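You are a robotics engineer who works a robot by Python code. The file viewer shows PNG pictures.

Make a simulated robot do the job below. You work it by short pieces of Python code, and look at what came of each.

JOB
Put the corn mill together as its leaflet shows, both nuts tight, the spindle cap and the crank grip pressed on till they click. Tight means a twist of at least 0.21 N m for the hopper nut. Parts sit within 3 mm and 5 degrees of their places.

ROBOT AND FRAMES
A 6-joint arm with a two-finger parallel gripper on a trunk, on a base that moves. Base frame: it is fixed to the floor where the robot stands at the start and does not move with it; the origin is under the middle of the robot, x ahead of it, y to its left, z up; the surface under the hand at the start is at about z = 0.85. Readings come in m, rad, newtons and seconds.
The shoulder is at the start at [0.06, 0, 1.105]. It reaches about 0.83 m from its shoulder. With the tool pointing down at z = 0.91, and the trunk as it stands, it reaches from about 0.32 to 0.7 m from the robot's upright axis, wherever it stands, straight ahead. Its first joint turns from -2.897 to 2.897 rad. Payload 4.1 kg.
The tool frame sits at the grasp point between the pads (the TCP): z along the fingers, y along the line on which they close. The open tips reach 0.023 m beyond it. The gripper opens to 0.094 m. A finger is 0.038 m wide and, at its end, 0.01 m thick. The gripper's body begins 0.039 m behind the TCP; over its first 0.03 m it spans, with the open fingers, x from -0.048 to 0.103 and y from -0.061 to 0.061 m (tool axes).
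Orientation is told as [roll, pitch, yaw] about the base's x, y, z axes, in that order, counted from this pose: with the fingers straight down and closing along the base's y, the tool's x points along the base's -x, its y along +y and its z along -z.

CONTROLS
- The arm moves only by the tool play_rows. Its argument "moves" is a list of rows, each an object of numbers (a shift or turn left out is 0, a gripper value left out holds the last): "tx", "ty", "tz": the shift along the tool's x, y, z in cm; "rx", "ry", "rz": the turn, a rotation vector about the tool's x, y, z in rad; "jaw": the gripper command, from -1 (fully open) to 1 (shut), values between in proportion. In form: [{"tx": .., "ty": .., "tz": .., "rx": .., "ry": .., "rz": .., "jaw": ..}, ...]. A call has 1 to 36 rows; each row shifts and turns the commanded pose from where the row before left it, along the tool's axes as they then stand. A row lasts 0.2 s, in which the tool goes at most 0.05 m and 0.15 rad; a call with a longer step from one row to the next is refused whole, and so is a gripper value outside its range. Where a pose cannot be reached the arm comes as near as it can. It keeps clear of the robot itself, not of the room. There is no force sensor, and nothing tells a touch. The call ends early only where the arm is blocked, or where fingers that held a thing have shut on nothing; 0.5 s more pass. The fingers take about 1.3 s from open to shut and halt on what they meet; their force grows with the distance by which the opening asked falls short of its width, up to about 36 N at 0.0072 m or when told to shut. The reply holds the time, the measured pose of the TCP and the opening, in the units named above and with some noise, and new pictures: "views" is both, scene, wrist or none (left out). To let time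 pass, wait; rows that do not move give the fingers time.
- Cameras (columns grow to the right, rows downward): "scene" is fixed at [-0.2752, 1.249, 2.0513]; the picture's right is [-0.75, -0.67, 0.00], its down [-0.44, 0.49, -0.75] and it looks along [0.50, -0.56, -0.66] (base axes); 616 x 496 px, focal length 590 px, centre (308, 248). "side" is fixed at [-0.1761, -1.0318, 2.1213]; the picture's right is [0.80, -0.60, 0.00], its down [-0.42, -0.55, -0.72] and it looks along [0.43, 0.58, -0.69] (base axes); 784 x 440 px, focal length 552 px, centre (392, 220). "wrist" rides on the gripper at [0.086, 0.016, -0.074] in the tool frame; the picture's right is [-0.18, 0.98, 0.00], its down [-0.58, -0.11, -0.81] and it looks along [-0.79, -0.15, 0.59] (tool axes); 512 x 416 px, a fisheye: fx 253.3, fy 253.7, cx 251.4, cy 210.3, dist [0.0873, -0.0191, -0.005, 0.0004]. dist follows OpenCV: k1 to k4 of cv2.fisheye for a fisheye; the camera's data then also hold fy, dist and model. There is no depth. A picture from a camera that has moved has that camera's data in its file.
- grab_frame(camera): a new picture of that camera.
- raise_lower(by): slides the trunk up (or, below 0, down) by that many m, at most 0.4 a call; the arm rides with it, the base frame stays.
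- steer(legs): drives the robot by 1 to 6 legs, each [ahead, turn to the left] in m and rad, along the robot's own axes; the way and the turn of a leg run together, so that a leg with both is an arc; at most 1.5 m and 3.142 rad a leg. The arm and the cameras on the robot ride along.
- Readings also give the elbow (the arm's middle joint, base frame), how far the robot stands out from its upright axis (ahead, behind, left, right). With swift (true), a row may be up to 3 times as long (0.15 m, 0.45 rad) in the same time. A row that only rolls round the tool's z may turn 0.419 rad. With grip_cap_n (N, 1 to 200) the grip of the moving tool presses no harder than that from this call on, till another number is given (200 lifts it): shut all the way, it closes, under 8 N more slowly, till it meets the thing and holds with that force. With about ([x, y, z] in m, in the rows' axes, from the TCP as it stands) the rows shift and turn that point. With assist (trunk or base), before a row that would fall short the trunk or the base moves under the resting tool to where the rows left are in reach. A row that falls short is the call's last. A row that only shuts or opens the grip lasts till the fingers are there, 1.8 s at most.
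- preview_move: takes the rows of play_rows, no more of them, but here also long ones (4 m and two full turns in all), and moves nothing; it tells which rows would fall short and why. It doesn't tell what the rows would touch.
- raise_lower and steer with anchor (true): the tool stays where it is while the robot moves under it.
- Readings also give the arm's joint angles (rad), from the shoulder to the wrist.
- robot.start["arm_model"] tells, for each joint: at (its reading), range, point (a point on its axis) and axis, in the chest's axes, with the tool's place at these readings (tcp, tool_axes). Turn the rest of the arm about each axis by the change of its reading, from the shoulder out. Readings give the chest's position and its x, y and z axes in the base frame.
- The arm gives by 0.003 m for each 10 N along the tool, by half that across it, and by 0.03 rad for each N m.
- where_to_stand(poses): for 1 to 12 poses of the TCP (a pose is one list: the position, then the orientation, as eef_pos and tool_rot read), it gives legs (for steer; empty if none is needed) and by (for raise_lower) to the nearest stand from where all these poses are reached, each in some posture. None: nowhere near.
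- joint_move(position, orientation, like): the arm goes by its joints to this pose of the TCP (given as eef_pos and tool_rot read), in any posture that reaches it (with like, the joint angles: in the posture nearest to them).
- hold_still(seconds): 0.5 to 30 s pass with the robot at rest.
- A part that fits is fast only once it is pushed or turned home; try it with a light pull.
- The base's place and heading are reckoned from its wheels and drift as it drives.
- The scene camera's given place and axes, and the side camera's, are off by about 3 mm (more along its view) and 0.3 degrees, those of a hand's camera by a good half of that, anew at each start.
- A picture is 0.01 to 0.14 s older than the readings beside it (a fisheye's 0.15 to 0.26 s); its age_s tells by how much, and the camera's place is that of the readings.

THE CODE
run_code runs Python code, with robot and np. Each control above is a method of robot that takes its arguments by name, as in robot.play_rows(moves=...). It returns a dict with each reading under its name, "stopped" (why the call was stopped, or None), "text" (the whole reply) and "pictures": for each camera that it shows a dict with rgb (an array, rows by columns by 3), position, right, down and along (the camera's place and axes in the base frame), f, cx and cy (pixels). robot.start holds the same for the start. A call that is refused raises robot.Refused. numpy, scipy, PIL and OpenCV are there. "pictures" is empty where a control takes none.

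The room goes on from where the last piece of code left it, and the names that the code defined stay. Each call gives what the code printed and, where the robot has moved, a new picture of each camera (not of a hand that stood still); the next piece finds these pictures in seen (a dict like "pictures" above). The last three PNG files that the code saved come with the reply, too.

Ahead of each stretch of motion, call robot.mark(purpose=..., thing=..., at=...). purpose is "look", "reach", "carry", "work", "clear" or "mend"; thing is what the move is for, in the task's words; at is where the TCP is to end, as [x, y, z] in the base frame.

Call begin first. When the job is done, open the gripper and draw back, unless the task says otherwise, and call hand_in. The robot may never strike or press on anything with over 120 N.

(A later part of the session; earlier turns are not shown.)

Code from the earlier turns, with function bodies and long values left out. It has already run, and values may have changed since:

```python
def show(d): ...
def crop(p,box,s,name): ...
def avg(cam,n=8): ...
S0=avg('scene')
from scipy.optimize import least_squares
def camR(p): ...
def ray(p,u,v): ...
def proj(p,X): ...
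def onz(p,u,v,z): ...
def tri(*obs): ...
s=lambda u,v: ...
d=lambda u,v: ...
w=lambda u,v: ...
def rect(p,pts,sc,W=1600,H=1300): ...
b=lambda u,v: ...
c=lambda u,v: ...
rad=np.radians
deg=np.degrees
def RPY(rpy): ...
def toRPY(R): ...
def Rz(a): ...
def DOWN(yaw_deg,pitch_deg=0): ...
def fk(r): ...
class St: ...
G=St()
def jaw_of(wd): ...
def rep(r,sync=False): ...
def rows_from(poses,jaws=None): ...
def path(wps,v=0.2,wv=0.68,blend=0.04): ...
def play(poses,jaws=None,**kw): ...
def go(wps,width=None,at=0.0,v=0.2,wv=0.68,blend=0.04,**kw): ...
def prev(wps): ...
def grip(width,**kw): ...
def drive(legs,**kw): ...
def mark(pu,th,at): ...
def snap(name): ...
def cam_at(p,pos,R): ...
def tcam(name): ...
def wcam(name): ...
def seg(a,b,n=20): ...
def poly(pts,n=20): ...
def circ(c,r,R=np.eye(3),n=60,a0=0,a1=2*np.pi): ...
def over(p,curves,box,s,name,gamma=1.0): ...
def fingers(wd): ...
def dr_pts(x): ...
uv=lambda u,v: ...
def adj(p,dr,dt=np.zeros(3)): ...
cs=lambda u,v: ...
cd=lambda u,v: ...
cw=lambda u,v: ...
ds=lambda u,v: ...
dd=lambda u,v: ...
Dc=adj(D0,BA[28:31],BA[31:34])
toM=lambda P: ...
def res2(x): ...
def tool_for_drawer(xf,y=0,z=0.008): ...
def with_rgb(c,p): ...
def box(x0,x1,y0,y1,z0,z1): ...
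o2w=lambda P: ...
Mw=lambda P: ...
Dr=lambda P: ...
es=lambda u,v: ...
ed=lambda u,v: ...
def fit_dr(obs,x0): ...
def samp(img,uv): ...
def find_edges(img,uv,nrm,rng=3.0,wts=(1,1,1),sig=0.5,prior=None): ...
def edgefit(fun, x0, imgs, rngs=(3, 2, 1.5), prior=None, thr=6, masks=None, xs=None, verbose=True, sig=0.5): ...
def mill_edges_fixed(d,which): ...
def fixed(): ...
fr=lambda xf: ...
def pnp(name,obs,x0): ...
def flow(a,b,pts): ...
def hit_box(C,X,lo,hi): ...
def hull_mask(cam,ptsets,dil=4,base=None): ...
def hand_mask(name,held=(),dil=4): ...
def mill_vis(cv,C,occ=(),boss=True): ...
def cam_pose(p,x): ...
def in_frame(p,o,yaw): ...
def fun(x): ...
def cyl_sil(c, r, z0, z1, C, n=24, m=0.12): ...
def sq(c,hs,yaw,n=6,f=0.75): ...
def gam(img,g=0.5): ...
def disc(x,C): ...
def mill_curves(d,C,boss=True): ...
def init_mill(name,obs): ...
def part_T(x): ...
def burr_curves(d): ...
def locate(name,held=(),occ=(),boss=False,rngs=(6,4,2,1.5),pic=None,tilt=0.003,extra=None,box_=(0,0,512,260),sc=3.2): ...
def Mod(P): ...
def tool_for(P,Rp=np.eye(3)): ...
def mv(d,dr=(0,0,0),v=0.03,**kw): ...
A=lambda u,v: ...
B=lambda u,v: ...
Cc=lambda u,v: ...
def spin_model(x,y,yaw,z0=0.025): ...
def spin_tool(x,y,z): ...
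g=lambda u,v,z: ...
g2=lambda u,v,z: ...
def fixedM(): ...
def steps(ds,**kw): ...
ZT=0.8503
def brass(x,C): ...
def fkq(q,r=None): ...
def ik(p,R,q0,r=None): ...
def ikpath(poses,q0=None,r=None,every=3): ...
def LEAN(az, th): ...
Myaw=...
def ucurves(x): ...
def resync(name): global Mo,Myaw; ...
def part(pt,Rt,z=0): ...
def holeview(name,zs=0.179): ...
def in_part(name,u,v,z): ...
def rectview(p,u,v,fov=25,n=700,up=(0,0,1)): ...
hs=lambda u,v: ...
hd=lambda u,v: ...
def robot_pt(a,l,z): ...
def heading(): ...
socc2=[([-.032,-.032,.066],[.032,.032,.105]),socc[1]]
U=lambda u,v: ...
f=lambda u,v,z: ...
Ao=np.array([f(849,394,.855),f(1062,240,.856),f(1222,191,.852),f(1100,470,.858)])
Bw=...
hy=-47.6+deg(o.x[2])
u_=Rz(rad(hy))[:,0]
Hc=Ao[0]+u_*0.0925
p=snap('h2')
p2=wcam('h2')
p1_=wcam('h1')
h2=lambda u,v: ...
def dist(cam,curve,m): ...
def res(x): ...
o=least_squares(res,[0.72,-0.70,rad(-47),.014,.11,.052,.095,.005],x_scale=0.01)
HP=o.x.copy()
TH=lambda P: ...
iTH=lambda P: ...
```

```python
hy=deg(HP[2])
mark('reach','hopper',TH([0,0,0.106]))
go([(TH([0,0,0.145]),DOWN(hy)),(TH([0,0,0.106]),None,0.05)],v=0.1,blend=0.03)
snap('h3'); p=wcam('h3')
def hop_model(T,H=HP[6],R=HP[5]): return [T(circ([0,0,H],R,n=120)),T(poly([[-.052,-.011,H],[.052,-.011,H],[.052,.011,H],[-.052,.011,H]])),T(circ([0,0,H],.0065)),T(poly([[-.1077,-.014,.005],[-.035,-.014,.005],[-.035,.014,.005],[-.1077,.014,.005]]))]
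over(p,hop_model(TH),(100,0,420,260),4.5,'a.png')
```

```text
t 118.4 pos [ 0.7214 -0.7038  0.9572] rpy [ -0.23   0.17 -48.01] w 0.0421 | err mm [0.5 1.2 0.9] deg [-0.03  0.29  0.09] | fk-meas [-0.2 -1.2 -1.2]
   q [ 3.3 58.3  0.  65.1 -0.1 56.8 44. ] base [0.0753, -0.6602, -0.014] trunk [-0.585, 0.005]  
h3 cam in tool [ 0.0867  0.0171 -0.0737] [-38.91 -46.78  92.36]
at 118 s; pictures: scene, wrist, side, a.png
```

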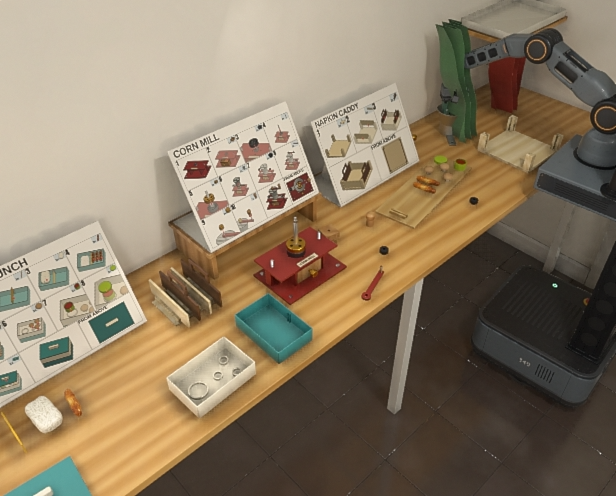

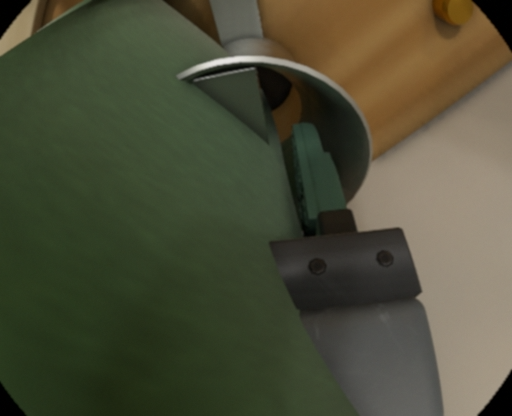

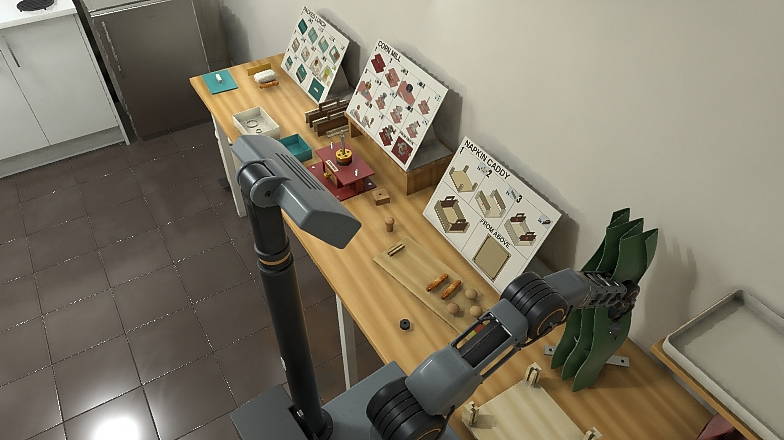

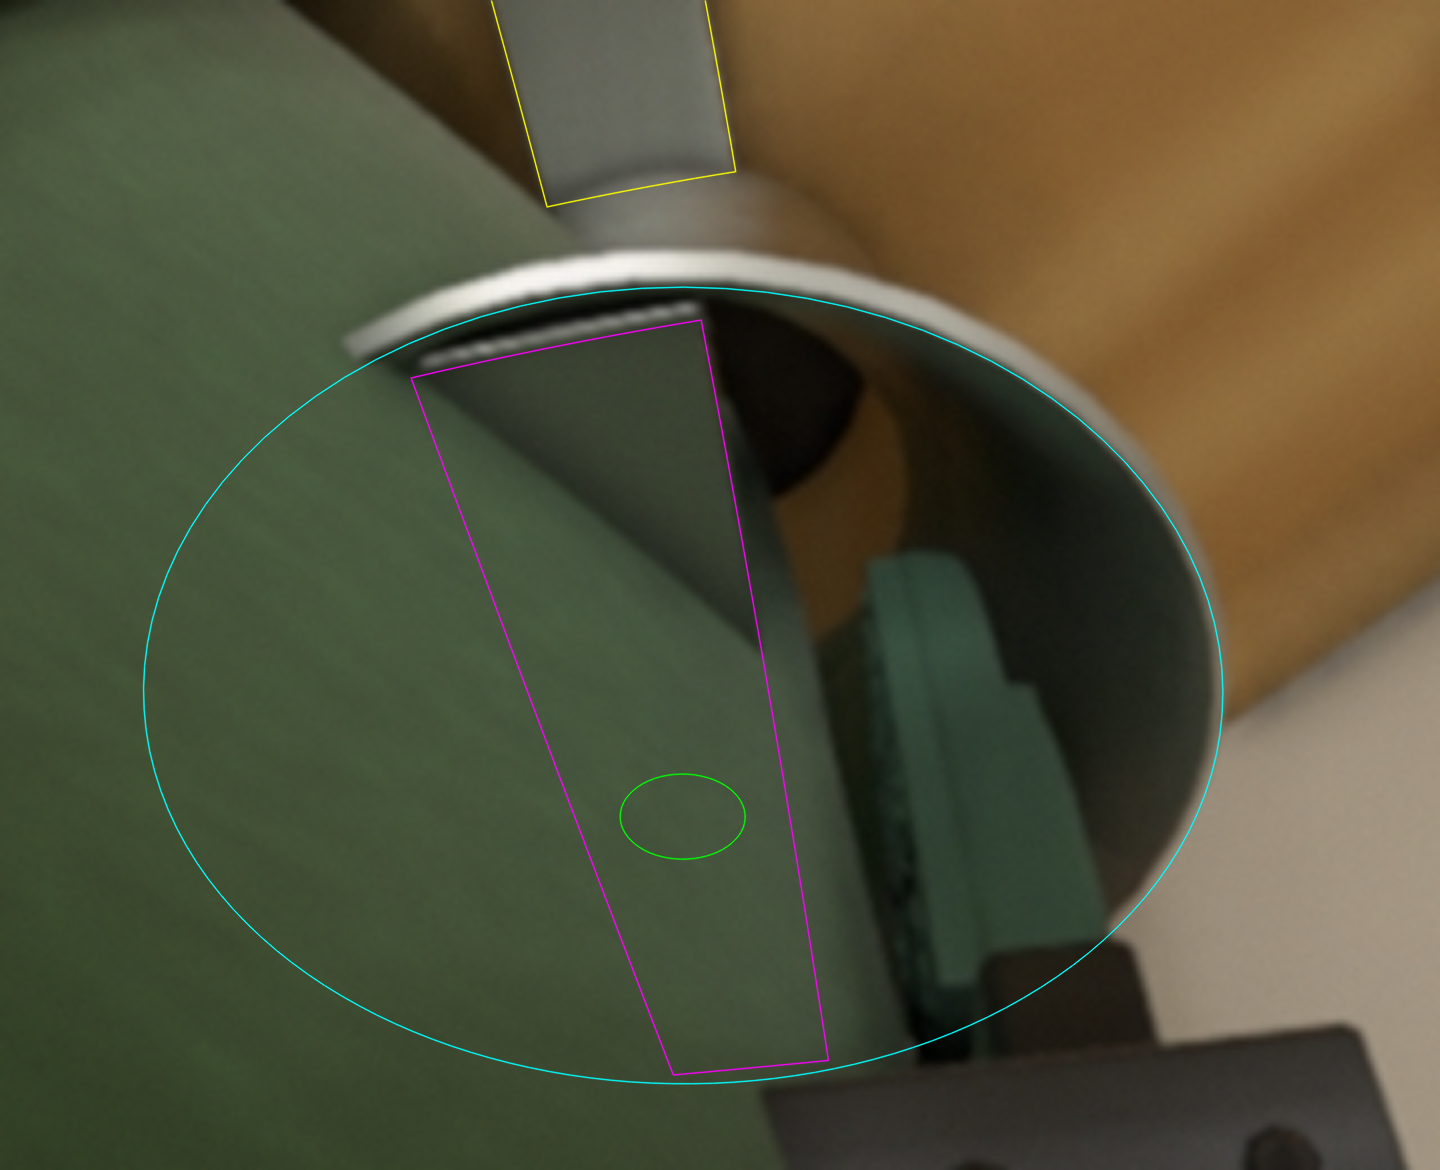

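```python
p3=wcam('h3')
def res3(x):
    E=res(x[:8]); cx,cy,yw,ew,el,Rr,Hh,et,bl,bw,bz=x; T=lambda P:np.array([cx,cy,ZT])+np.array(P)@Rz(yw).T
    for m in [(360,342),(450,298),(560,271),(680,263),(800,274),(920,305),(1040,367),(1140,455),(1200,560),(1224,680),(1200,800),(1120,912)]: E.append(0.5*dist(p3,T(circ([0,0,Hh],Rr,n=600)),h2(*m)))
    E+=list(0.5*(proj(p3,T([-bl,bw,bz]))-h2(703,305))); E+=list(proj(p2,T([-bl,bw,bz]))-np.array([235+840/18,135+325/18])); E.append(0.5*dist(p3,T(seg([-bl,bw,bz],[0,bw,bz],200)),h2(762,640)))
    E.append(0.5*dist(p3,T(seg([-el,-ew,et],[0,-ew,et],200)),h2(492,10))); E.append(0.5*dist(p3,T(seg([-el,ew,et],[0,ew,et],200)),h2(707,10)))
    return E
o=least_squares(res3,np.r_[HP,.05,.011,.095],x_scale=0.01); print(o.x,deg(o.x[2]),np.round(o.fun,1)); HP=o.x.copy(); print(iTH(G.p)*1e3)
```

```text
[ 0.7191 -0.7034 -0.8445  0.0138  0.1059  0.0555  0.1012  0.0075  0.052   0.0114  0.1025] -48.38464639083297 [-0.7 -2.  -0.2 -0.4  0.4  0.3  0.5  0.7  1.  -0.1  0.1  0.9  0.2  0.5 -0.1  1.1  1.2  0.4  0.1  1.3 -0.1 -0.6 -0.6 -0.5 -0.5 -0.7 -0.6 -0.5  0.2  0.5  0.6
  1.1 -0.2  0.   0.4 -0.1  0.2 -0.1  0.1]
[  2.3903   0.2309 106.    ]
at 118 s; pictures: none, as the robot has not moved
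```

```python
grip(0); snap('h4')
mark('carry','hopper',Mod([0,0,0.174]))
pe=robot_pt(0.46,0.06,1.19)
go([(G.p+[0,0,0.025],None,0.05),(G.p+[-0.005,0.005,0.11],None,0.13),(pe,DOWN(-75))],v=0.16)
p=snap('h5'); crop(p,(60,0,440,270),4.2,'a.png')
```

```text
t 119.3 pos [ 0.7214 -0.7038  0.957 ] rpy [ -0.23   0.17 -48.01] w 0.0221 | err mm [0.5 1.2 0.7] deg [-0.03  0.29  0.09] | fk-meas [-0.3 -1.  -1. ]
   q [ 3.3 58.3  0.  65.1  0.  56.8 44. ] base [0.0753, -0.6602, -0.014] trunk [-0.585, 0.005]  
h4 cam in tool [ 0.0866  0.017  -0.0737] [-38.96 -46.75  92.37]
t 123.0 pos [ 0.5396 -0.6076  1.1909] rpy [ -0.23   0.06 -74.77] w 0.022 | err mm [1.5 0.8 0.9] deg [-0.    0.24  0.23] | fk-meas [-0.6 -1.  -0.7]
   q [ -8.5   8.    0.  103.9   0.   68.3  82.5] base [0.0753, -0.6602, -0.014] trunk [-0.585, 0.005]  
h5 cam in tool [ 0.0866  0.0167 -0.0731] [-38.93 -46.88  92.36]
at 123 s; pictures: scene, wrist, side, a.png
```

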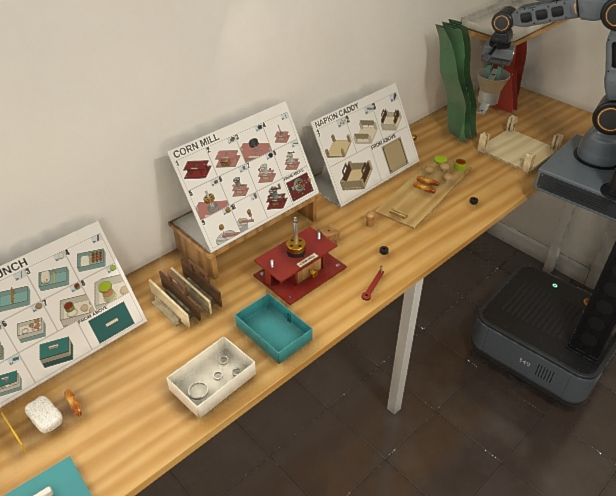

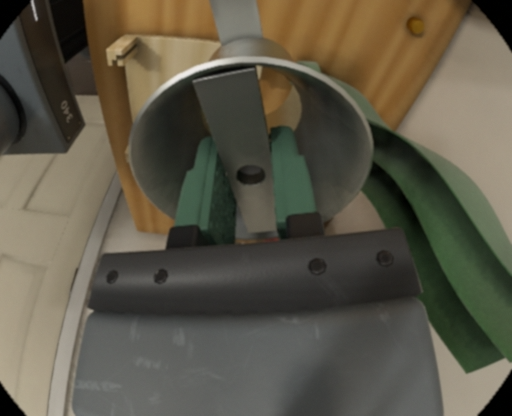

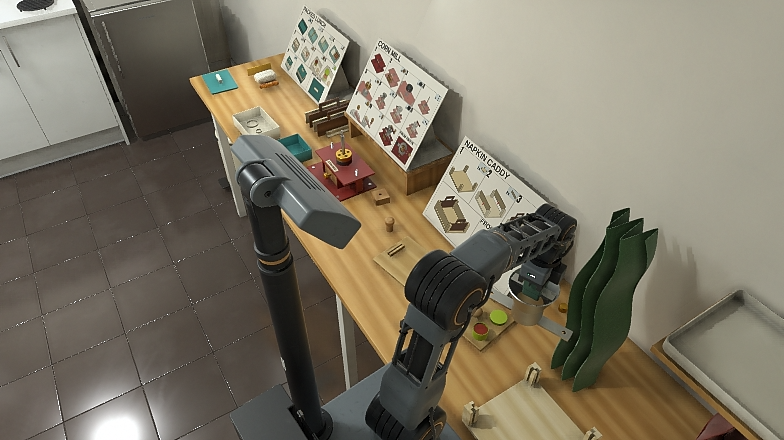

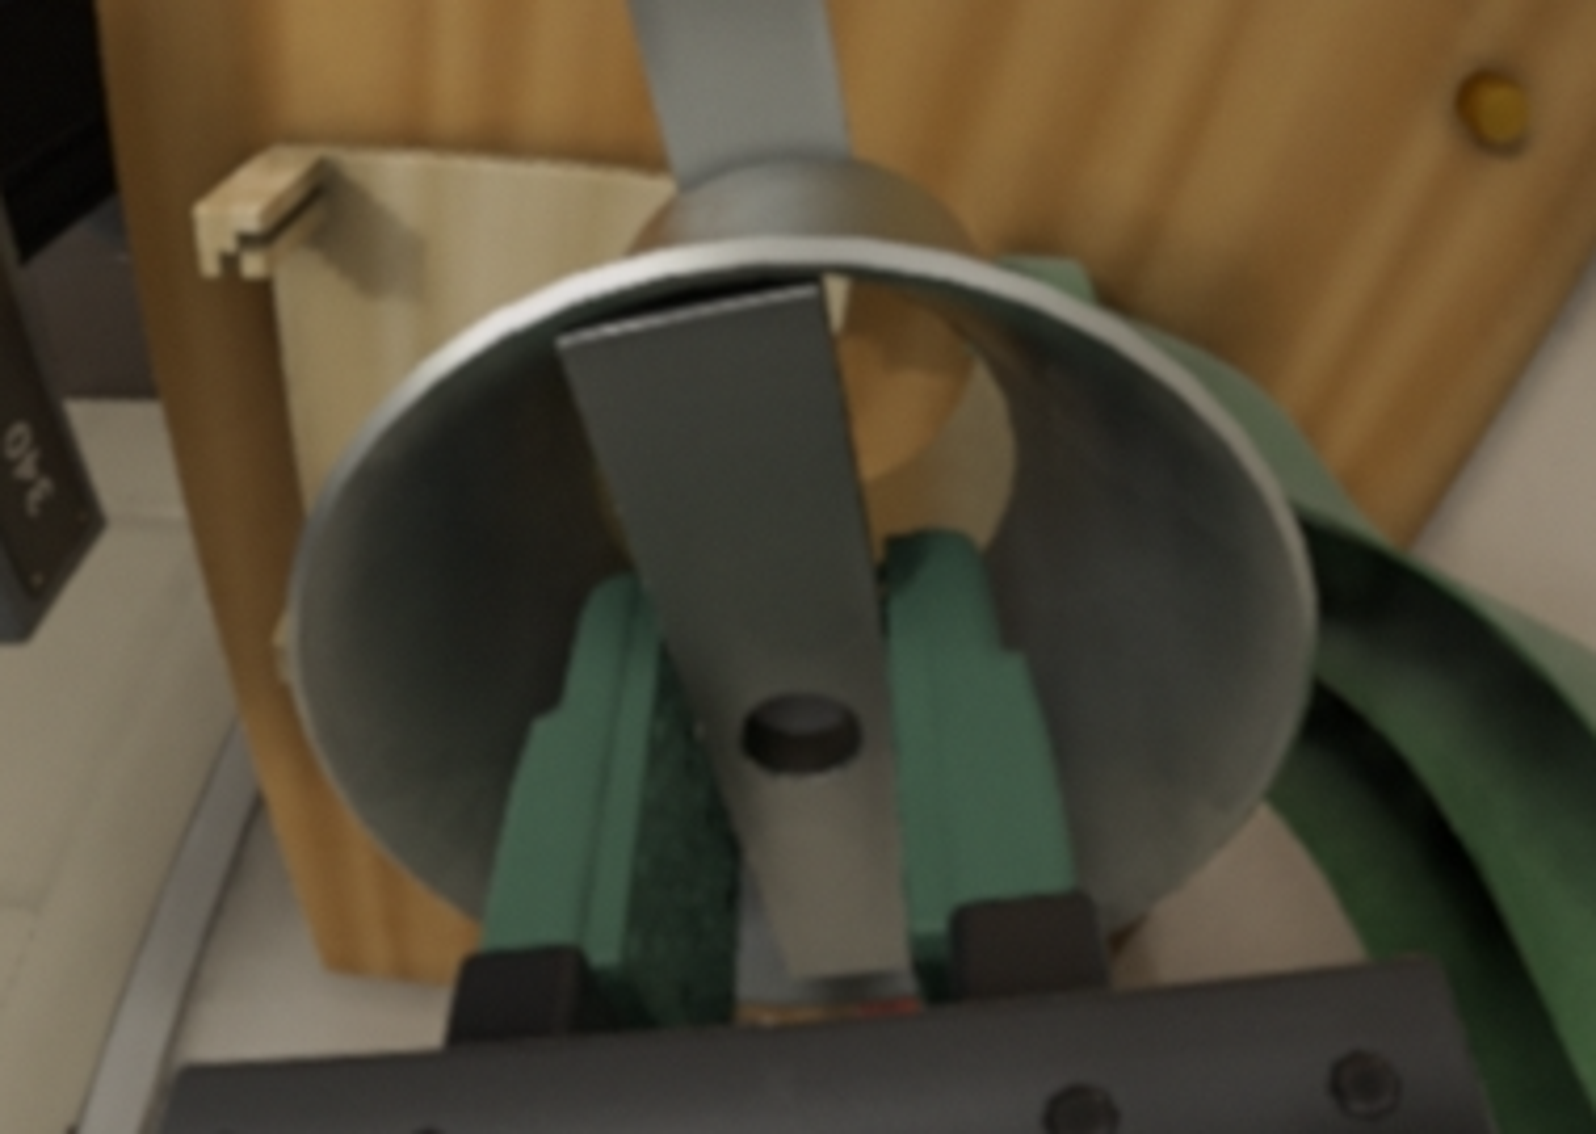

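```python
drive([[-0.11,1.56],[0.72,0]])
x_,y_,h_=G.r['robot x, y, heading']; print(x_,y_,deg(h_))
```

```text
t 130.6 pos [-0.0149  0.4447  1.1899] rpy [-0.23  0.06 14.32] w 0.022 | err mm [0. 0. 0.] deg [0. 0. 0.] | fk-meas [ 0.9 -1.5 -0.6]
   q [ -8.4   8.    0.  104.    0.   68.2  82.4] base [0.0347, -0.0184, 1.547] trunk [-0.585, 0.005]  
0.0347 -0.0184 88.63657090673836
at 131 s; pictures: scene, wrist, side
```

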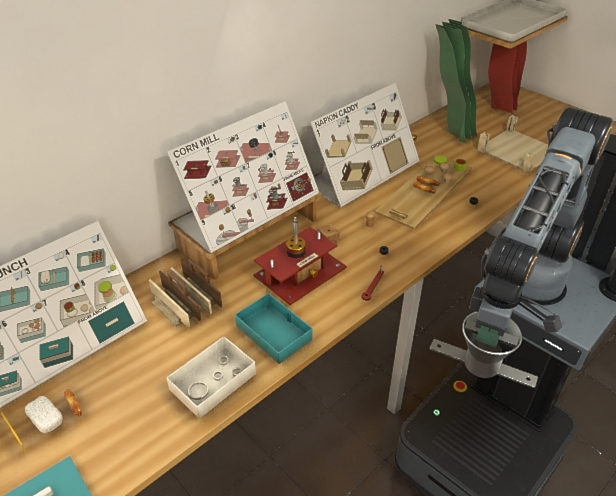

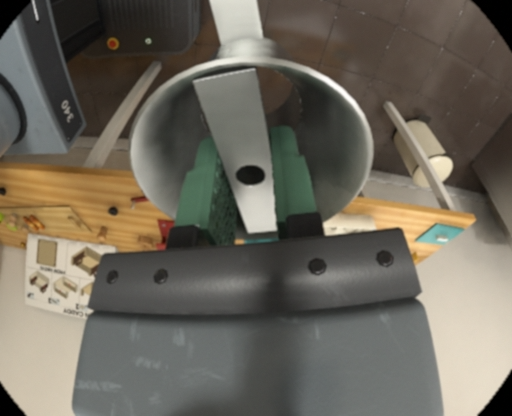

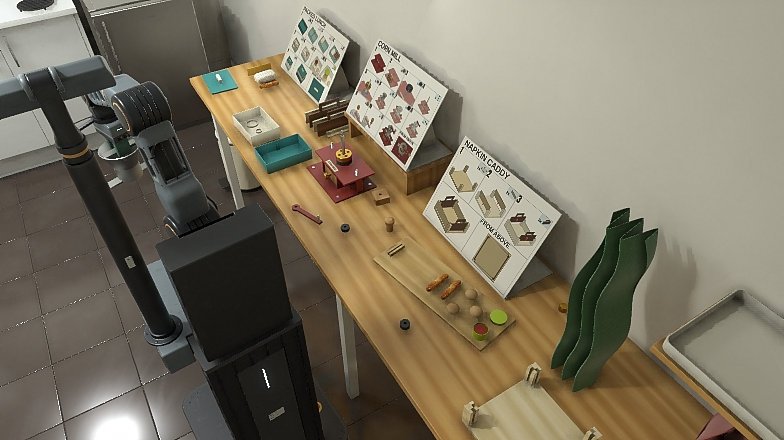

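```python
snap('h6'); p=wcam('h6'); Sh6=seen['scene']
led=onz(S0,437,412.3,0.257); led0=onz(S0,1188/2.4,935/2.4,0.257); print('led',led,robot_pt(led0[0],led0[1],0.257))
print('leg foot',onz(p,153,61,0),onz(p,162,63,0),'table edge',onz(p,60,168,.85),onz(p,420,205,.85))
Xl=onz(p,157,62,0)
if Xl[0]-x_>0.305:
    drive([[0.15,-0.29]])
    pe=Mod([-0.075,-0.02,0.335])
    go([(robot_pt(0.40,-0.25,1.19),DOWN(-45)),(pe,DOWN(deg(Myaw)-90))],v=0.2,wv=0.55)
    p=snap('h7'); crop(p,(0,0,512,300),3.2,'a.png')
```

```text
h6 cam in tool [ 0.0869  0.0169 -0.074 ] [-38.96 -46.74  92.32]
led [0.1744 0.063  0.257 ] [0.1927 0.0453 0.257 ]
leg foot [ 0.3826 -0.0318  0.    ] [0.3959 0.0144 0.    ] table edge [ 0.3107 -0.0332  0.85  ] [0.4002 0.9792 0.85  ]
t 132.2 pos [0.1465 0.5857 1.1899] rpy [-0.23  0.06 -2.35] w 0.022 | err mm [0. 0. 0.] deg [0. 0. 0.] | fk-meas [ 0.3  0.3 -0.4]
   q [ -8.5   8.    0.  104.   -0.1  68.2  82.5] base [0.0602, 0.13, 1.248] trunk [-0.585, 0.005]  
t 136.2 pos [0.5462 0.2874 1.1846] rpy [  0.11   0.17 -95.63] w 0.022 | err mm [-1.8 -0.  -0.1] deg [ 0.16 -0.13  0.08] | fk-meas [ 1.1 -1.7  0.3]
   q [ 59.7  21.8   0.   86.3   0.2  71.8 107.5] base [0.0602, 0.13, 1.248] trunk [-0.585, 0.005]  
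h7 cam in tool [ 0.0875  0.0167 -0.0748] [-38.73 -46.76  92.31]
at 136 s; pictures: scene, wrist, side, a.png
```

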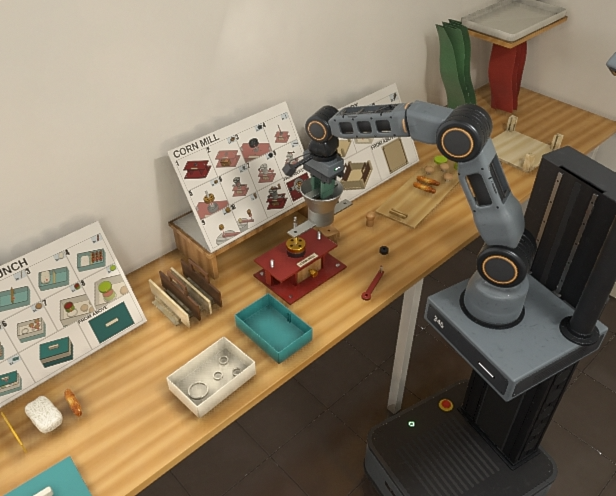

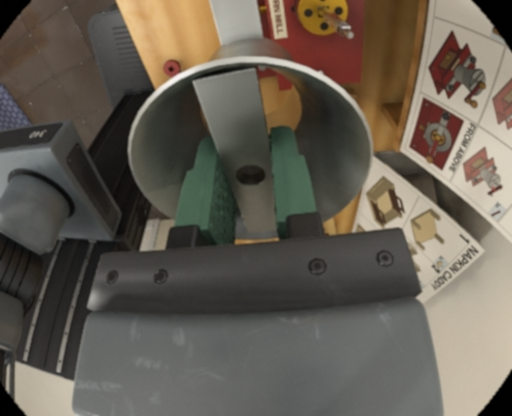

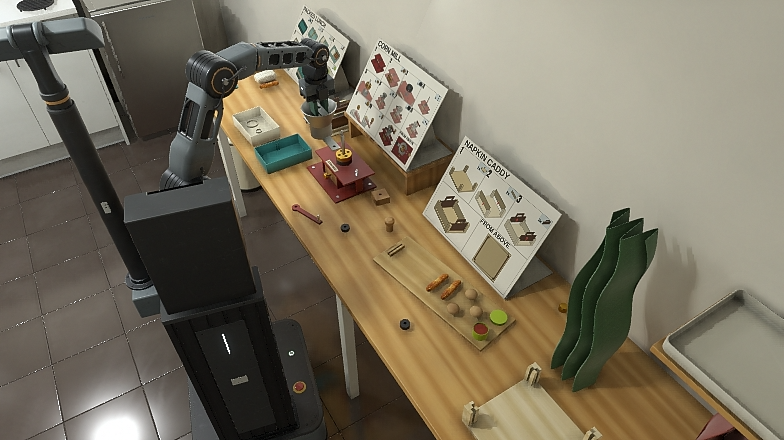

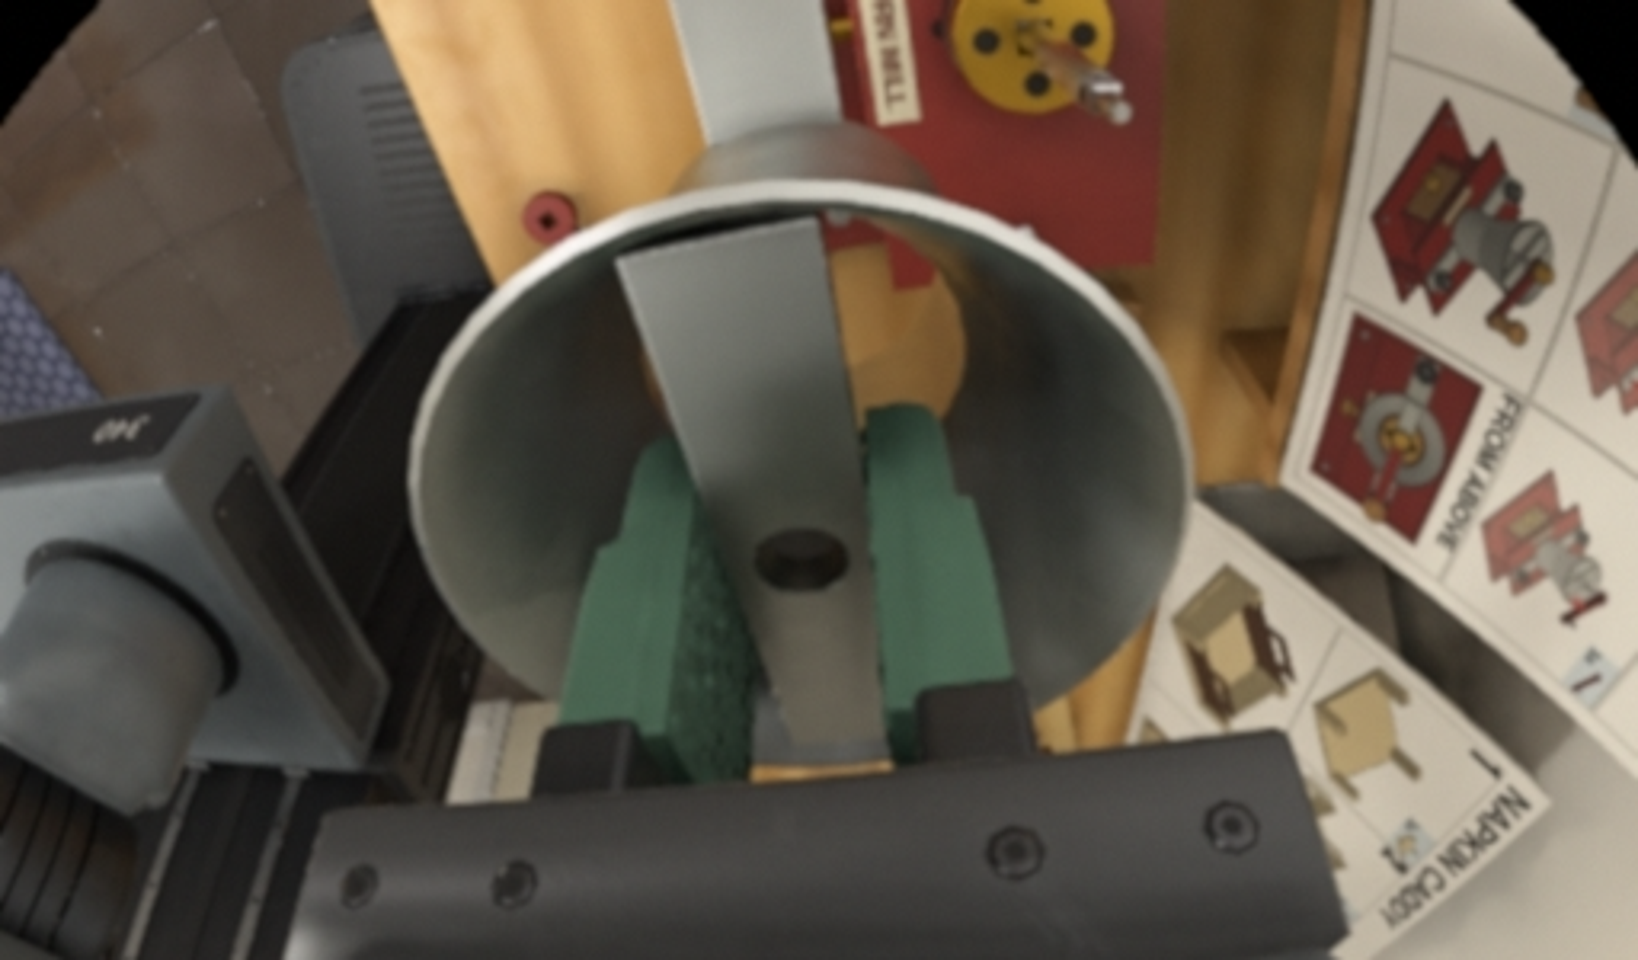

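```python
k=3.2
Mo,Myaw=init_mill('h7',[([.06,-.112,.0675],np.array([1154,264])/k),([-.06,-.112,.0675],np.array([895,289])/k),([-.0564,-.0354,.0675],np.array([879,126])/k),([-.0399,-.0354,.0675],np.array([921,122])/k),([.0004,0,.1995],np.array([1121,112])/k)])
def hcurves(d):
    bl,bw,hr,Ro,Ri,rz,ew,Hh,rb=d
    return [seg([-bl,-bw*.8,0],[-bl,bw*.8,0],12),seg([bl,-bw*.7,0],[bl,bw*.7,0],8),seg([-bl*.96,bw,0],[bl*.9,bw,0],30),seg([-bl*.96,-bw,0],[bl*.9,-bw,0],30),circ([0,0,0],hr,n=30),
      circ([0,0,rz],Ro,n=90,a0=rad(60),a1=rad(290)),circ([0,0,rz],Ri,n=40,a0=rad(140),a1=rad(205)),seg([-.062,ew,-Hh],[-.04,ew,-Hh],12),seg([-.058,-ew,-Hh],[-.04,-ew,-Hh],12)]
xh0=np.array([0.0024,0,0.006,0,0,0,.051,.0115,.0066,.057,.0545,-.001,.014,.095,.037]); sgh=np.array([.003,.002,.0002,.01,.01,.02,.002,.001,.001,.002,.002,.003,.001,.002,.001])
for nm in ('h5','h6','h7'):
    tc=tcam(nm); x0=xh0.copy(); x0[:3]=onz(tc,251,175,0.006)
    xh=edgefit(lambda x:[[proj(tc,part_T(x)(X)) for X in hcurves(x[6:])]],x0,[tc['rgb']],rngs=(3,2,1.5,1.2),prior=lambda x:(x-x0)/sgh*0.3,thr=3); print(nm,xh[:3]*1e3,deg(xh[3:6]),xh[6:]*1e3,deg(G.sd[3:6]))
    if nm=='h6': over(tc,[part_T(xh)(X) for X in hcurves(xh[6:])],(120,0,385,250),5.5,'b.png'); xh6=xh
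hheld=[part_T(xh)(circ([0,0,0],.058)),part_T(xh)(np.vstack([circ([0,0,-.1],.04),circ([0,0,-.05],.04)])),part_T(xh)(box(-.075,0,-.015,.015,-.1,-.094))]
pt,Rt=locate('h7',hheld,occ=socc2,pic='a.png',box_=(240,0,400,110),sc=8)
```

```text
init [0.6329 0.2978 0.8483] -5.108768956917223 [-0.  -0.8  0.   0.5  0.  -0.3 -0.3 -1.   0.1  1. ]
n [155] rms 0.32
h5 [5.0165 0.6438 5.9967] [-0.3439  1.0631 -0.2824] [51.4505 10.7439  6.4758 57.1876 54.0586 -1.7931 13.884  95.5833 37.    ] [0.0727 0.1659 0.0702]
n [161] rms 0.3
h6 [4.6561 0.4111 6.0214] [-0.0577 -0.6065 -0.2265] [51.345  10.6434  6.4404 56.271  53.5601 -1.221  14.0123 94.1853 37.    ] [0.0742 0.1868 0.0683]
n [170] rms 0.29
h7 [4.8374 0.4123 6.0006] [-0.3117  1.6641 -0.7391] [51.9512 10.7547  6.649  57.5753 53.967  -0.6758 14.1012 94.5239 37.    ] [0.0657 0.1403 0.0634]
n [48] rms 0.21
h7 tool in mill [-83.77 -18.09 333.56] [  0.16   0.16 -89.91] | seen-cmd [-0.09 -0.16 -2.87] [ 0.16 -0.16  0.69] | seen-read [ 1.7   0.03 -2.77] [-0.01 -0.04  0.61]
at 136 s; pictures: b.png, a.png
```

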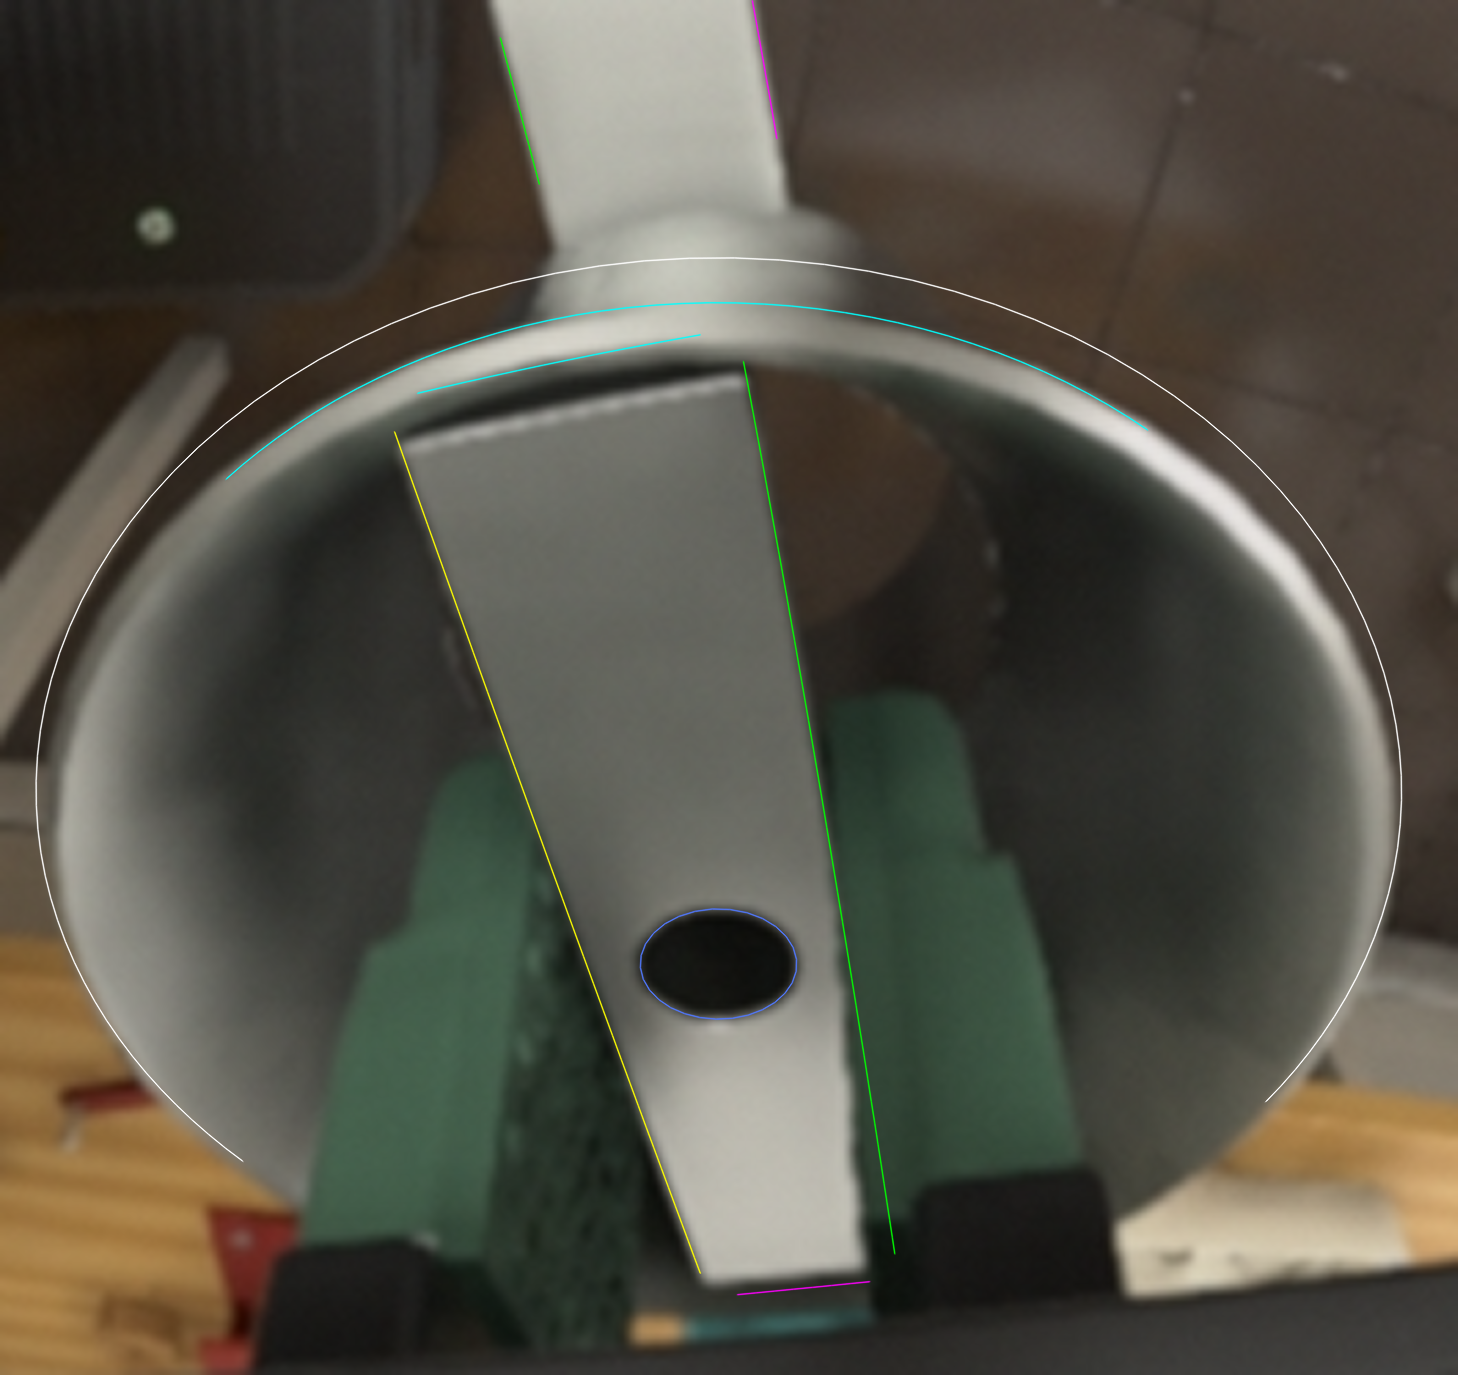

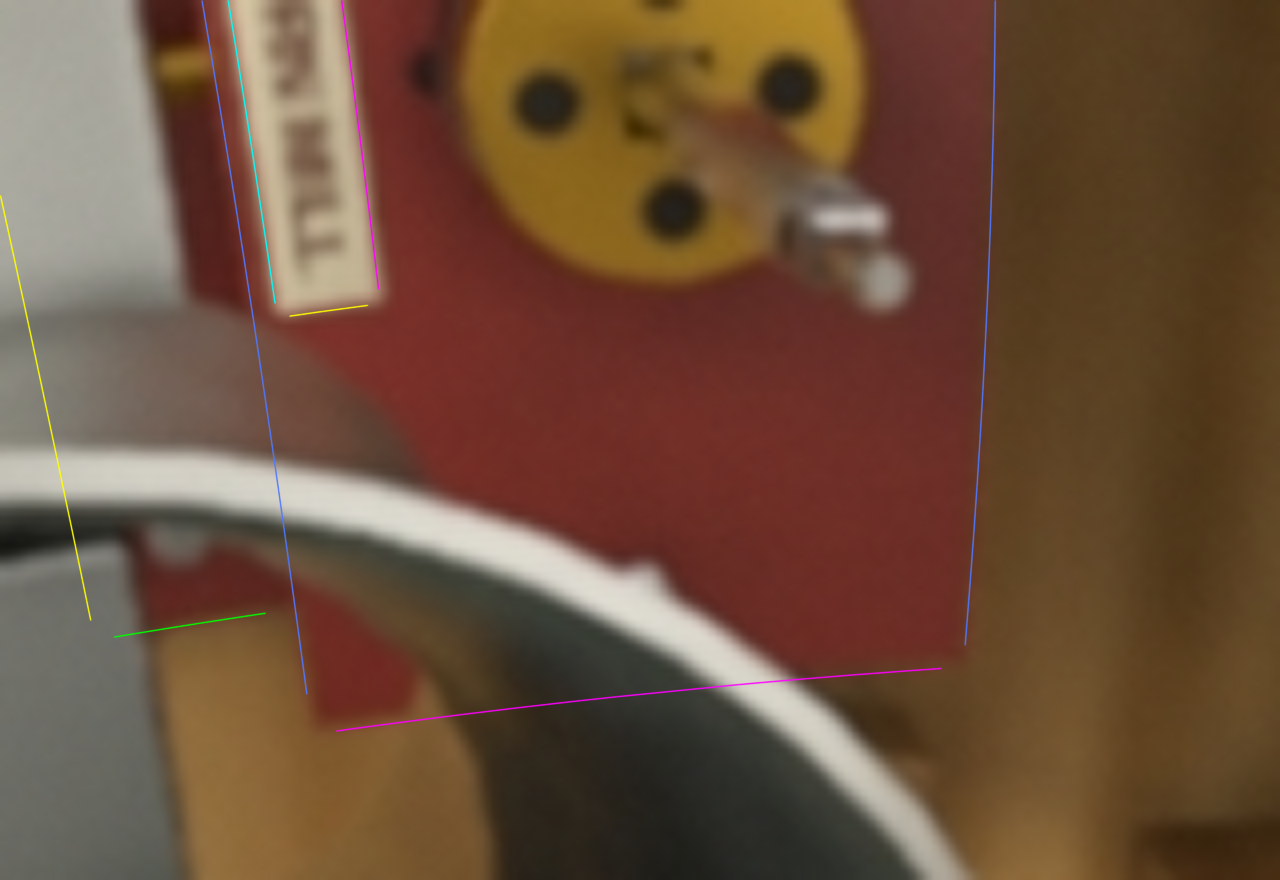

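```python
tc=tcam('h6'); m6=lambda u,v:np.array([120+u/5.5,v/5.5])
def res(x):
    T=part_T(x); bl,bw,hr,Ro,Ri,rz,ew,Hh,rb=x[6:]; E=[]
    for P,m in [([-bl,-bw,0],(402,441)),([-bl,bw,0],(746,372)),([bl,-bw,0],(702,1287)),([0,0,0],(718,966))]: E+=list(proj(tc,T(P))-m6(*m))
    for m in [(715,303),(230,475),(50,800),(180,1085),(1392,810),(1145,428),(1270,1100)]: E.append(dist(tc,T(circ([0,0,rz],Ro,n=600)),m6(*m)))
    for m in [(715,347),(1100,440),(330,455)]: E.append(dist(tc,T(circ([0,0,rz],Ri,n=600)),m6(*m)))
    return np.r_[E,(x-x0)/sgh*0.3]
x0=xh6.copy(); x0[:3]=onz(tc,250.5,175.6,0.010); x0[3:6]=0; x0[7]=.0112; x0[8]=.0068; x0[13]=.091
xh=least_squares(res,x0,x_scale=0.01).x; print(xh*1e3); xi=xh.copy()
def hcurves(d):
    bl,bw,hr,Ro,Ri,rz,ew,Hh,rb=d
    return [seg([-bl,-bw*.8,0],[-bl,bw*.8,0],12),seg([bl,-bw*.7,0],[bl,bw*.5,0],8),seg([-bl*.96,bw,0],[-.022,bw,0],20),seg([-bl*.96,-bw,0],[bl*.9,-bw,0],40),circ([0,0,0],hr,n=30),
      circ([0,0,rz],Ro,n=90,a0=rad(60),a1=rad(290)),circ([0,0,rz],Ri,n=40,a0=rad(140),a1=rad(205)),seg([-.062,ew,-Hh],[-.04,ew,-Hh],12),seg([-.058,-ew,-Hh],[-.04,-ew,-Hh],12)]
for nm in ('h6','h7','h5'):
    tc=tcam(nm)
    xh=edgefit(lambda x:[[proj(tc,part_T(x)(X)) for X in hcurves(x[6:])]],xi,[tc['rgb']],rngs=(2,1.5,1.2),prior=lambda x:(x-x0)/sgh*0.3,thr=3); print(nm,xh[:3]*1e3,deg(xh[3:6]),xh[6:]*1e3)
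T=part_T(xh); over(tc,[T(X) for X in hcurves(xh[6:])+[circ([0,0,-.091],.0375),circ([0,0,-.096],.0345),circ([0,0,-.052],.0345)]],(120,0,385,250),5.5,'b.png')
S_,D_=fixedM(); crop(S_,(280,170,360,245),16,'a.png'); crop(Sh6,(420,305,545,395),11,'c.png')
```

```text
[ 0.1816 -0.2743  9.9829 13.9028  3.4168 -8.2204 51.7629 11.0573  6.8    57.2587 54.561   0.0133 14.0123 91.     37.    ]
n [254] rms 0.2
h6 [ 0.5896 -0.3433  9.9955] [ 0.4234 -0.4192 -0.2283] [51.1349 11.1926  6.7773 57.197  55.0339  2.2352 14.0092 90.0121 37.    ]
n [229] rms 0.25
h7 [ 0.5637 -0.2013 10.0489] [ 0.9971  0.4185 -0.2183] [51.4756 11.4981  6.951  57.0876 54.9011  0.9692 13.203  84.9882 37.    ]
n [245] rms 0.26
h5 [ 0.8387 -0.1322  9.9615] [ 0.7712  0.0214 -0.0362] [51.1946 11.4294  6.7909 56.915  54.7955  1.8217 15.1012 92.7237 37.    ]
at 136 s; pictures: b.png, a.png, c.png
```

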